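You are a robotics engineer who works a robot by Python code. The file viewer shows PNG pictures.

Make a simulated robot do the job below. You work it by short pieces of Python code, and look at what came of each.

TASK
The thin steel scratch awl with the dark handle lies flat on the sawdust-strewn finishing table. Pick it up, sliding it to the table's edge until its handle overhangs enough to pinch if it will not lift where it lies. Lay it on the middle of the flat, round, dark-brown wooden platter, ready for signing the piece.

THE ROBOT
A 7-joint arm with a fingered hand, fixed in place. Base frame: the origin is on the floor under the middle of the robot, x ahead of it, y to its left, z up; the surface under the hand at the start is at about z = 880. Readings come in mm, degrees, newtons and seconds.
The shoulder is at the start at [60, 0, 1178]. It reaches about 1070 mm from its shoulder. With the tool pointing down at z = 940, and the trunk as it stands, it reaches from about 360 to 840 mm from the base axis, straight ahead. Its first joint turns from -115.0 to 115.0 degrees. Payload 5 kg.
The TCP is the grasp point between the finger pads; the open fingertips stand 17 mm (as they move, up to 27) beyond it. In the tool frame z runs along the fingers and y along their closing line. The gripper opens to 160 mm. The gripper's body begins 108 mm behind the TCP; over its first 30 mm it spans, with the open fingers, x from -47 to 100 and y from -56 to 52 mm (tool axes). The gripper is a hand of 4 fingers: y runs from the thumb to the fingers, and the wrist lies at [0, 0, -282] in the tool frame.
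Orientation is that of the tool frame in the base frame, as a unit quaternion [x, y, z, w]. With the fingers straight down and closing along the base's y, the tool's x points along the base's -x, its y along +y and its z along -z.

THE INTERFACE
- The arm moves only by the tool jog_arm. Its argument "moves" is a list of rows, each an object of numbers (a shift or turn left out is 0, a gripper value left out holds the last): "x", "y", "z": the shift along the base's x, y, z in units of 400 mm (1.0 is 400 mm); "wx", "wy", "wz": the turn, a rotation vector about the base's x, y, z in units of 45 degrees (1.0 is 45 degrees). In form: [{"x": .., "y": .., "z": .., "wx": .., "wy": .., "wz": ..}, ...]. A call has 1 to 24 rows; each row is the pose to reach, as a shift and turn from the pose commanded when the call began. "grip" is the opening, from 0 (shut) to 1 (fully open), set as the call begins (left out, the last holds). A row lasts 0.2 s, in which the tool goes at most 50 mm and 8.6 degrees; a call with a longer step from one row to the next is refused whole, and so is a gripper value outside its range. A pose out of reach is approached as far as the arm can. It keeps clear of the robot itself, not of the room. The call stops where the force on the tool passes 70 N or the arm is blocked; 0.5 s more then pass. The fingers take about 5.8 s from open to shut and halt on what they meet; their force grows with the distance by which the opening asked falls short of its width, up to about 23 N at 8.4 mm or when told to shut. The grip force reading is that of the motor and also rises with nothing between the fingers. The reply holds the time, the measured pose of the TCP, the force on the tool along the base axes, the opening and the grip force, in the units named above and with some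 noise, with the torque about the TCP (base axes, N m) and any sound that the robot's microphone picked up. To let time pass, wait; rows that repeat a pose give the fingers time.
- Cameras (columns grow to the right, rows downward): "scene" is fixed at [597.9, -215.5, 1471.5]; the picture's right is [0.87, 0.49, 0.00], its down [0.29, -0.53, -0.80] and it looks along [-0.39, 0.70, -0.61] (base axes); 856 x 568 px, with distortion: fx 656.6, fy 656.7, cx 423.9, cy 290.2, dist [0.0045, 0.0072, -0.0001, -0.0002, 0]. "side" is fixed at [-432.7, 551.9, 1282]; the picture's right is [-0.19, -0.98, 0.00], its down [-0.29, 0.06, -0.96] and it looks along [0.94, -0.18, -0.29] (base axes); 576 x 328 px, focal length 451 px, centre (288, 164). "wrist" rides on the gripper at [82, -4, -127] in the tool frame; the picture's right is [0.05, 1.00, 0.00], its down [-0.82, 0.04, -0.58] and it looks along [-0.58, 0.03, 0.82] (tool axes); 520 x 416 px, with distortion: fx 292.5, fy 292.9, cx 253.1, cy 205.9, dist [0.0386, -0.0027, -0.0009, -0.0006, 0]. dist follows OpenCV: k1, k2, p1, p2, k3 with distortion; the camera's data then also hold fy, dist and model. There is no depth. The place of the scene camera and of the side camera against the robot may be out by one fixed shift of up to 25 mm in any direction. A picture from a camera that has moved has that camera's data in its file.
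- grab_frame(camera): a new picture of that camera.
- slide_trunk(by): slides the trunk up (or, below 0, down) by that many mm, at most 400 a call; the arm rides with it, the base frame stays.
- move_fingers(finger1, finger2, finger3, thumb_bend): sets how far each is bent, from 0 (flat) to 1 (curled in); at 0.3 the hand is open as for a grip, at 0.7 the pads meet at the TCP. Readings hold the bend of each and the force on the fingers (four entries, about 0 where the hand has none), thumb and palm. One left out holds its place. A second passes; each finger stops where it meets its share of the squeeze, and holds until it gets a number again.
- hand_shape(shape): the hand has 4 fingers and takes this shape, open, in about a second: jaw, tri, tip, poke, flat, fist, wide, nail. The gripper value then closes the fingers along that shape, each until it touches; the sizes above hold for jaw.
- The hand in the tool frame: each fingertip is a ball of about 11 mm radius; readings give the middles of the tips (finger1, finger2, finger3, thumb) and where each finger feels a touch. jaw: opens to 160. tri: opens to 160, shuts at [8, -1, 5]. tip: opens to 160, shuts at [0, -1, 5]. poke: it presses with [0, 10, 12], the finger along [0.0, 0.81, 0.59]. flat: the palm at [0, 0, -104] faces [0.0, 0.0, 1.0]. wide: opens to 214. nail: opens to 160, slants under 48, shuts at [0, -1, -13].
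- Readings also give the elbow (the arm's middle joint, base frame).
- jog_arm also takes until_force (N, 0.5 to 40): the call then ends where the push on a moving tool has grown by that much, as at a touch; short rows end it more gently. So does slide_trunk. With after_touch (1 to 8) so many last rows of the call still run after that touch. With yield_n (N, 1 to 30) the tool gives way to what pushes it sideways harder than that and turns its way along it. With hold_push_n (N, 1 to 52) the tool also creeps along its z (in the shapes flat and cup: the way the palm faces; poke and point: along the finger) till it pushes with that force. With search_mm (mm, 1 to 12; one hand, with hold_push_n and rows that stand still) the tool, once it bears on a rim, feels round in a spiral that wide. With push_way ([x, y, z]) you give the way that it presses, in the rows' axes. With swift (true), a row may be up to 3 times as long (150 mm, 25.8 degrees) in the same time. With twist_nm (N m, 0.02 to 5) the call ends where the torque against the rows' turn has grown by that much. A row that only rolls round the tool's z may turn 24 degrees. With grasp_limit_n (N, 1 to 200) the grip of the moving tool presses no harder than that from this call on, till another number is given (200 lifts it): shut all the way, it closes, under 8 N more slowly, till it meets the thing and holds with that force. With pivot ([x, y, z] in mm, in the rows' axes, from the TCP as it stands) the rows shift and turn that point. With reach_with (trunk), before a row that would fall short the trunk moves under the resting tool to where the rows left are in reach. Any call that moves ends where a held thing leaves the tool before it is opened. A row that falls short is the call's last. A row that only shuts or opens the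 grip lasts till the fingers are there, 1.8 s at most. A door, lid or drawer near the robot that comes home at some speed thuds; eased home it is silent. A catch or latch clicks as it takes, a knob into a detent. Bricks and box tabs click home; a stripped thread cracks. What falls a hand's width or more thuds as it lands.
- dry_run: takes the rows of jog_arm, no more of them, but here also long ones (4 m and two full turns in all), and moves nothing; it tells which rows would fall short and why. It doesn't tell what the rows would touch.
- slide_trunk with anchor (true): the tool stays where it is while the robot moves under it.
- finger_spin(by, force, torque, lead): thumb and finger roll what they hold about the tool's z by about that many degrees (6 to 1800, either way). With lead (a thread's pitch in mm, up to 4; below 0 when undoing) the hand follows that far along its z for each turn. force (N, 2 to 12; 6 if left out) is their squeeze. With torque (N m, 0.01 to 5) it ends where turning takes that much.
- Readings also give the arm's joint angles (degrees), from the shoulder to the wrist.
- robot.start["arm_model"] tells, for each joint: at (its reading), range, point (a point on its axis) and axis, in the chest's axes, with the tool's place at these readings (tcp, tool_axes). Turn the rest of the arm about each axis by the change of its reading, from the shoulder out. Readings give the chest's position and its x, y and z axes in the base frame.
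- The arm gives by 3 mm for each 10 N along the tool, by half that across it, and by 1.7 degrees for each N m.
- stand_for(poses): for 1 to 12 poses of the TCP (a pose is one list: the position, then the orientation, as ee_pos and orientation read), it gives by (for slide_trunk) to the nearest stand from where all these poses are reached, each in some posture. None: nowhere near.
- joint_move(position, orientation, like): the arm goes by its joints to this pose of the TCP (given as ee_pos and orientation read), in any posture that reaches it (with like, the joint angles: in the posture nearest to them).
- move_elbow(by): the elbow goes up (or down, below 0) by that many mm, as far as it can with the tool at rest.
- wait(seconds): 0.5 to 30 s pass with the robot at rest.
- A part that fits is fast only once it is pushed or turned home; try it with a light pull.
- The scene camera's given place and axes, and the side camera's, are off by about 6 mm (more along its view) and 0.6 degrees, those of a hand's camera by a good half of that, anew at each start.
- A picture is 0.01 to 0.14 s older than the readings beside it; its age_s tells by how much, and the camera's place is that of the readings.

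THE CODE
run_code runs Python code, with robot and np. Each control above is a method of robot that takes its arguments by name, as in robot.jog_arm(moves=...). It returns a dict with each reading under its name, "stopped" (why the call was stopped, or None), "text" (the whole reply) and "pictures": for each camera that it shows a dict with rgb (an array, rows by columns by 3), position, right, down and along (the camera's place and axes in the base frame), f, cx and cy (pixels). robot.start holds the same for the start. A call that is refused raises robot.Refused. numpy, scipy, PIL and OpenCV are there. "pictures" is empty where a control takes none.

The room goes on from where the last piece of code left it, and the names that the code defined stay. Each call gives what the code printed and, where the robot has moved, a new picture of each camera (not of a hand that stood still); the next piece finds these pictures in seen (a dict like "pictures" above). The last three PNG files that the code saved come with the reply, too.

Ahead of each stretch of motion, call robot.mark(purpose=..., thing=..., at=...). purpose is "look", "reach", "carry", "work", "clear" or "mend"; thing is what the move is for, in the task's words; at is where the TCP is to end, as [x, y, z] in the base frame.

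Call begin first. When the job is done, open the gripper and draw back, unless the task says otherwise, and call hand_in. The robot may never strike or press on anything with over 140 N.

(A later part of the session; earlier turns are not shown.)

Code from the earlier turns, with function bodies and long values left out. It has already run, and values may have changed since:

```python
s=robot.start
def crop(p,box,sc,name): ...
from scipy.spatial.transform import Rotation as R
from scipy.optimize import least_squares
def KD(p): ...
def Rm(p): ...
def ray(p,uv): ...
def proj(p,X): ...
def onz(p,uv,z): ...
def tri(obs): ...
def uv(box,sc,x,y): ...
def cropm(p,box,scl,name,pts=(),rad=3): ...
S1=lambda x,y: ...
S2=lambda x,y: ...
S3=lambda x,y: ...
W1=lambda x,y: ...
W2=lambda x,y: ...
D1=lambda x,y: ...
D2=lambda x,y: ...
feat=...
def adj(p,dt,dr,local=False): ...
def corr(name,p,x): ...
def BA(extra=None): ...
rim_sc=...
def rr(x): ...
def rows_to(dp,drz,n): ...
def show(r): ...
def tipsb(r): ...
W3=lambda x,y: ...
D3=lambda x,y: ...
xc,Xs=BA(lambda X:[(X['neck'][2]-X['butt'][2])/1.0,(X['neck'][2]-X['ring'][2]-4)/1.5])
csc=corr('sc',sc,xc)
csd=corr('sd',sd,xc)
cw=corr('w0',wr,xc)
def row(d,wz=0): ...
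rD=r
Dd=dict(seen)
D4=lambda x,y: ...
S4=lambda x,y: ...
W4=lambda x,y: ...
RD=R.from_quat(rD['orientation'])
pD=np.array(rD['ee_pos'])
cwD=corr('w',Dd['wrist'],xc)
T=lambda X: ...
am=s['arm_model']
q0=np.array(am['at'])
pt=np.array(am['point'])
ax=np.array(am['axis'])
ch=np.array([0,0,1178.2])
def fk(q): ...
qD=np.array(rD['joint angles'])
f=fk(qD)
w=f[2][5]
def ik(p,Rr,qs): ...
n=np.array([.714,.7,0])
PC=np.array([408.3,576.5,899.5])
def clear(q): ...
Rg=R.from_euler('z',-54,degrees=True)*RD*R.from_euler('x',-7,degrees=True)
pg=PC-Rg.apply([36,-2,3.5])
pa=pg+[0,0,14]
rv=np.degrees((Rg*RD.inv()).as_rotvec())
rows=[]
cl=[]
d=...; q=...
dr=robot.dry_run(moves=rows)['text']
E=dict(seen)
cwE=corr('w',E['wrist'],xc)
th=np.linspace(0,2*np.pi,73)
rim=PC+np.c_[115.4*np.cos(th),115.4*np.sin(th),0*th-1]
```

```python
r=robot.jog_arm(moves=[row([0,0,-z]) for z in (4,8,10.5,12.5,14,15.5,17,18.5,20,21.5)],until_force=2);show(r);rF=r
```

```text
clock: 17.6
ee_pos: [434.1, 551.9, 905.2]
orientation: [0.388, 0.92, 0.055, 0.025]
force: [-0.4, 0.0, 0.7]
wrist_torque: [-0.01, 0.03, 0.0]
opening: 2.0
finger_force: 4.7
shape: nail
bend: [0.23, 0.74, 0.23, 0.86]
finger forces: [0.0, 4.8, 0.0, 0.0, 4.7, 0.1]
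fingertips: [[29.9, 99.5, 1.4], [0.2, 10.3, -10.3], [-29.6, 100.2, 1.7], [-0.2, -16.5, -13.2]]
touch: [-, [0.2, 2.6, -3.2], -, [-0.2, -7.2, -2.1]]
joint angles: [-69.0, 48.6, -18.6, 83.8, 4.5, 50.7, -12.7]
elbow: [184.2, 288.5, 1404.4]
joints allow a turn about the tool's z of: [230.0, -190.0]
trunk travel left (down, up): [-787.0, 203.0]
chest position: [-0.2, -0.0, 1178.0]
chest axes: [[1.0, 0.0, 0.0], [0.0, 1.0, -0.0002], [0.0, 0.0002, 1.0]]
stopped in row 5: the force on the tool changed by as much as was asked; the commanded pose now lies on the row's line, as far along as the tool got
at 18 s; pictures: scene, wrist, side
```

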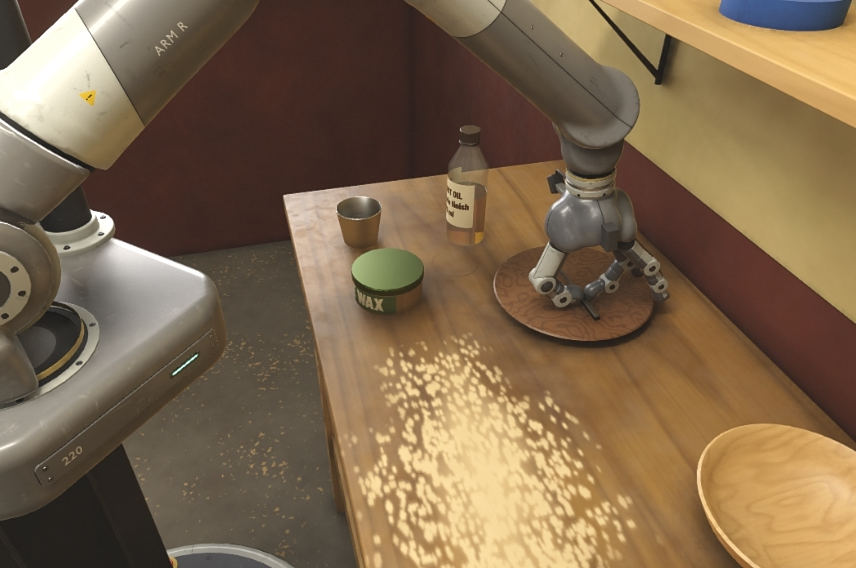

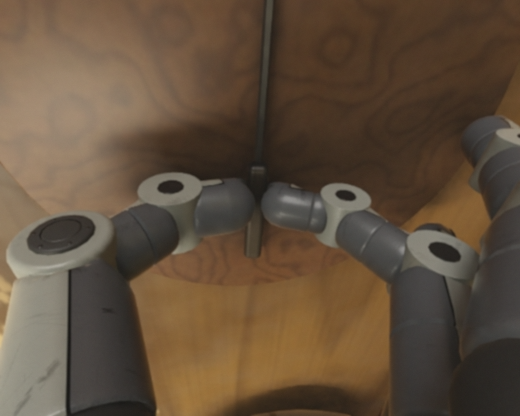

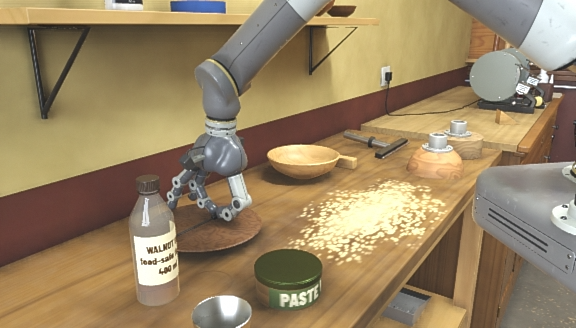

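```python
robot.mark(purpose="clear",thing="scratch awl",at=[345,410,1030])
r=robot.jog_arm(moves=[row([0,0,0])],grip=26/160);show(r);rG=r
```

```text
clock: 19.3
ee_pos: [434.5, 552.1, 904.8]
orientation: [0.388, 0.92, 0.056, 0.025]
force: [0.0, 0.5, 0.2]
mean force: [-0.19, -0.1, 0.31]
wrist_torque: [-0.01, 0.01, -0.01]
opening: 25.3
finger_force: 0.0
shape: nail
bend: [0.03, 0.69, 0.02, 0.54]
finger forces: [0.0, 0.0, 0.1, 0.0, 0.1, 0.1]
fingertips: [[30.0, 121.0, -11.7], [0.2, 22.6, -11.2], [-30.6, 124.2, -14.3], [-0.5, -25.6, -13.8]]
joint angles: [-68.9, 48.6, -18.6, 83.9, 4.5, 50.6, -12.8]
elbow: [184.2, 288.5, 1404.4]
joints allow a turn about the tool's z of: [230.0, -190.0]
trunk travel left (down, up): [-787.0, 203.0]
chest position: [-0.1, -0.0, 1178.0]
chest axes: [[1.0, 0.0, 0.0], [0.0, 1.0, -0.0003], [0.0, 0.0003, 1.0]]
at 19 s; pictures: scene, wrist, side
```

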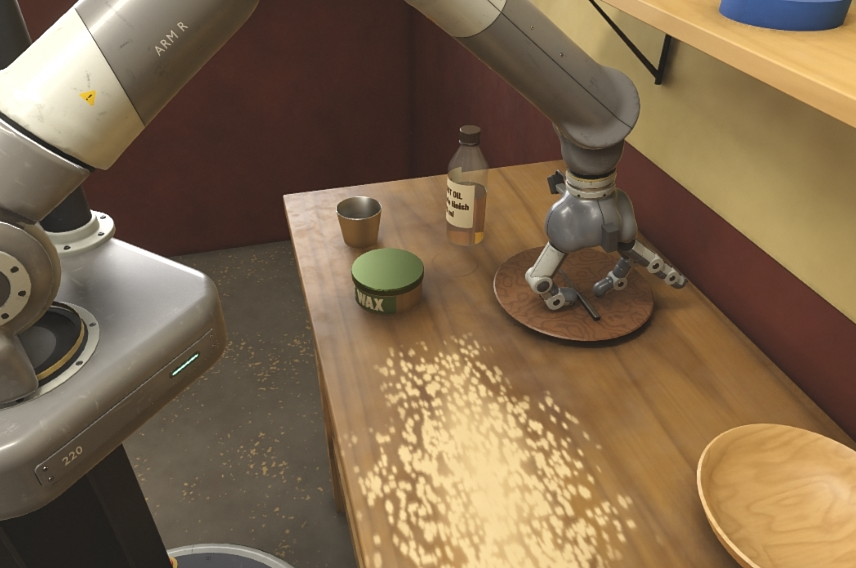

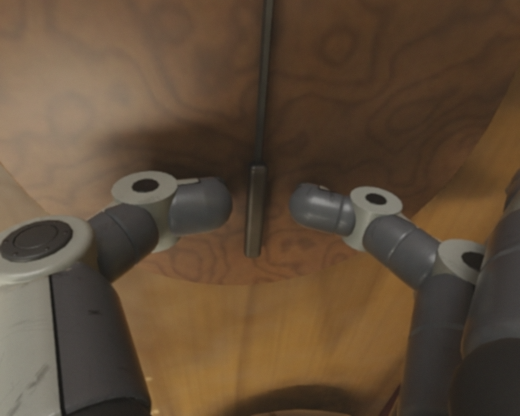

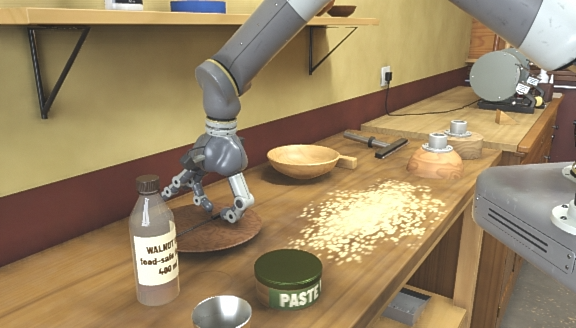

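```python
pG=np.array(rG['ee_pos']);RG=R.from_quat(rG['orientation']);pe=np.array([345,410,1030.]);d=pe-pG
prof=[(0,6),(0,16),(.03,27),(.11,39),(.25,54),(.43,71),(.62,89),(.79,105),(.92,117),(1,125)]
q=np.array(rG['joint angles']);cl=[];rows=[]
for f_,h in prof:
    dd=np.array([d[0]*f_,d[1]*f_,h]);q=ik(pG+dd,RG,q);cl.append(round(clear(q)));rows.append(row(dd))
print(cl)
if min(cl)>72:
    r=robot.jog_arm(moves=rows,grip=0.5);show(r);rH=r
```

```text
[97, 89, 84, 84, 95, 117, 146, 171, 191, 203]
clock: 21.8
ee_pos: [346.1, 410.7, 1031.6]
orientation: [0.387, 0.92, 0.057, 0.025]
force: [0.6, 0.0, -0.1]
wrist_torque: [0.0, 0.0, 0.01]
opening: 80.5
finger_force: 0.0
shape: nail
bend: [0.02, 0.5, 0.03, 0.5]
finger forces: [0.0, 0.0, 0.0, 0.0, 0.0, 0.1]
fingertips: [[30.0, 124.9, -15.4], [0.1, 51.4, 6.9], [-29.8, 122.1, -11.6], [-0.5, -53.0, 4.6]]
joint angles: [-76.6, 16.9, -23.4, 115.3, -5.0, 49.2, -8.2]
elbow: [106.7, 140.5, 1538.3]
joints allow a turn about the tool's z of: [190.0, -180.0]
trunk travel left (down, up): [-787.0, 203.0]
chest position: [-0.1, -0.0, 1178.0]
chest axes: [[1.0, 0.0, -0.0001], [0.0, 1.0, -0.0003], [0.0001, 0.0003, 1.0]]
at 22 s; pictures: scene, wrist, side
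```

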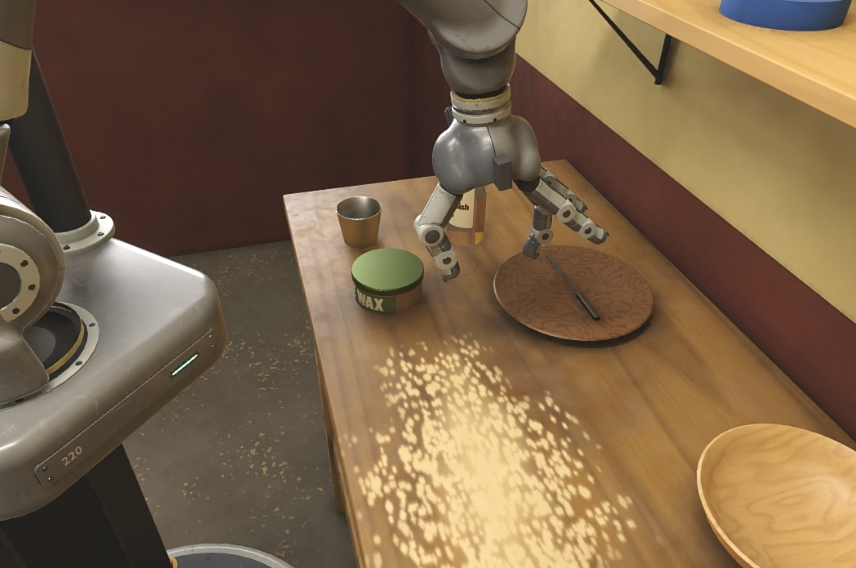

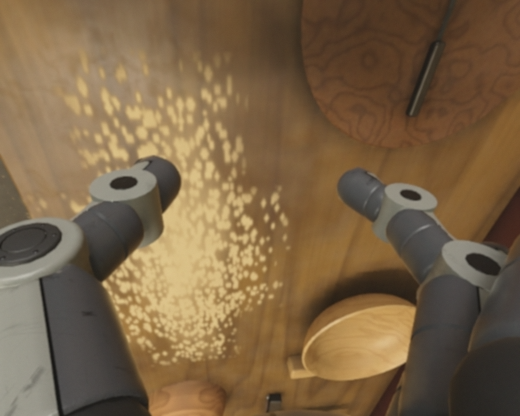

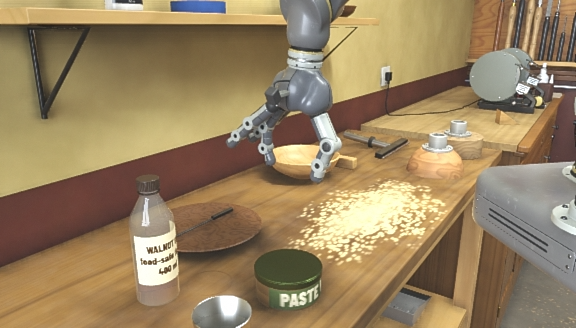

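```python
cropm(seen['scene'],(470,220,680,370),5,'a.png',list(proj(csc,[PC]))+rim_sc)
a=onz(csc,(547.5,255),902);b=onz(csc,(598,318),904);print(a,b,np.linalg.norm(a-b),(a+b)/2-PC)
```

```text
[348.2 634.4 902. ] [464.2 520.4 904. ] 162.6084602088049 [-2.1  0.9  3.5]
at 22 s; pictures: a.png
```

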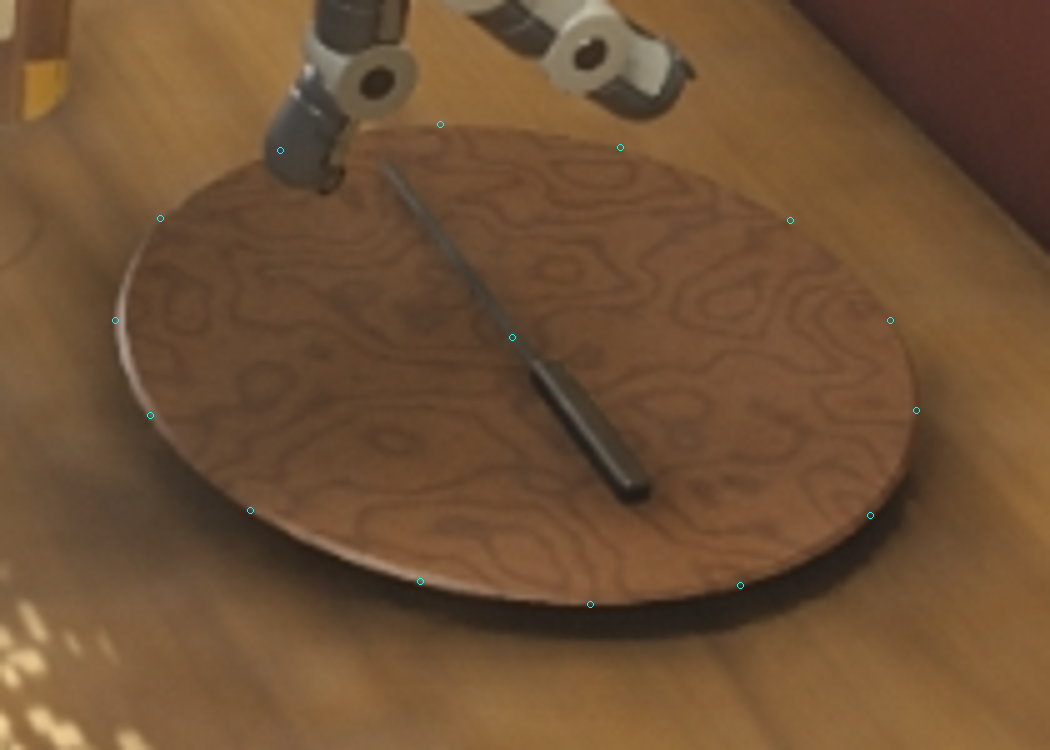

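Request:
hand_in()

```text
Handed in.
```

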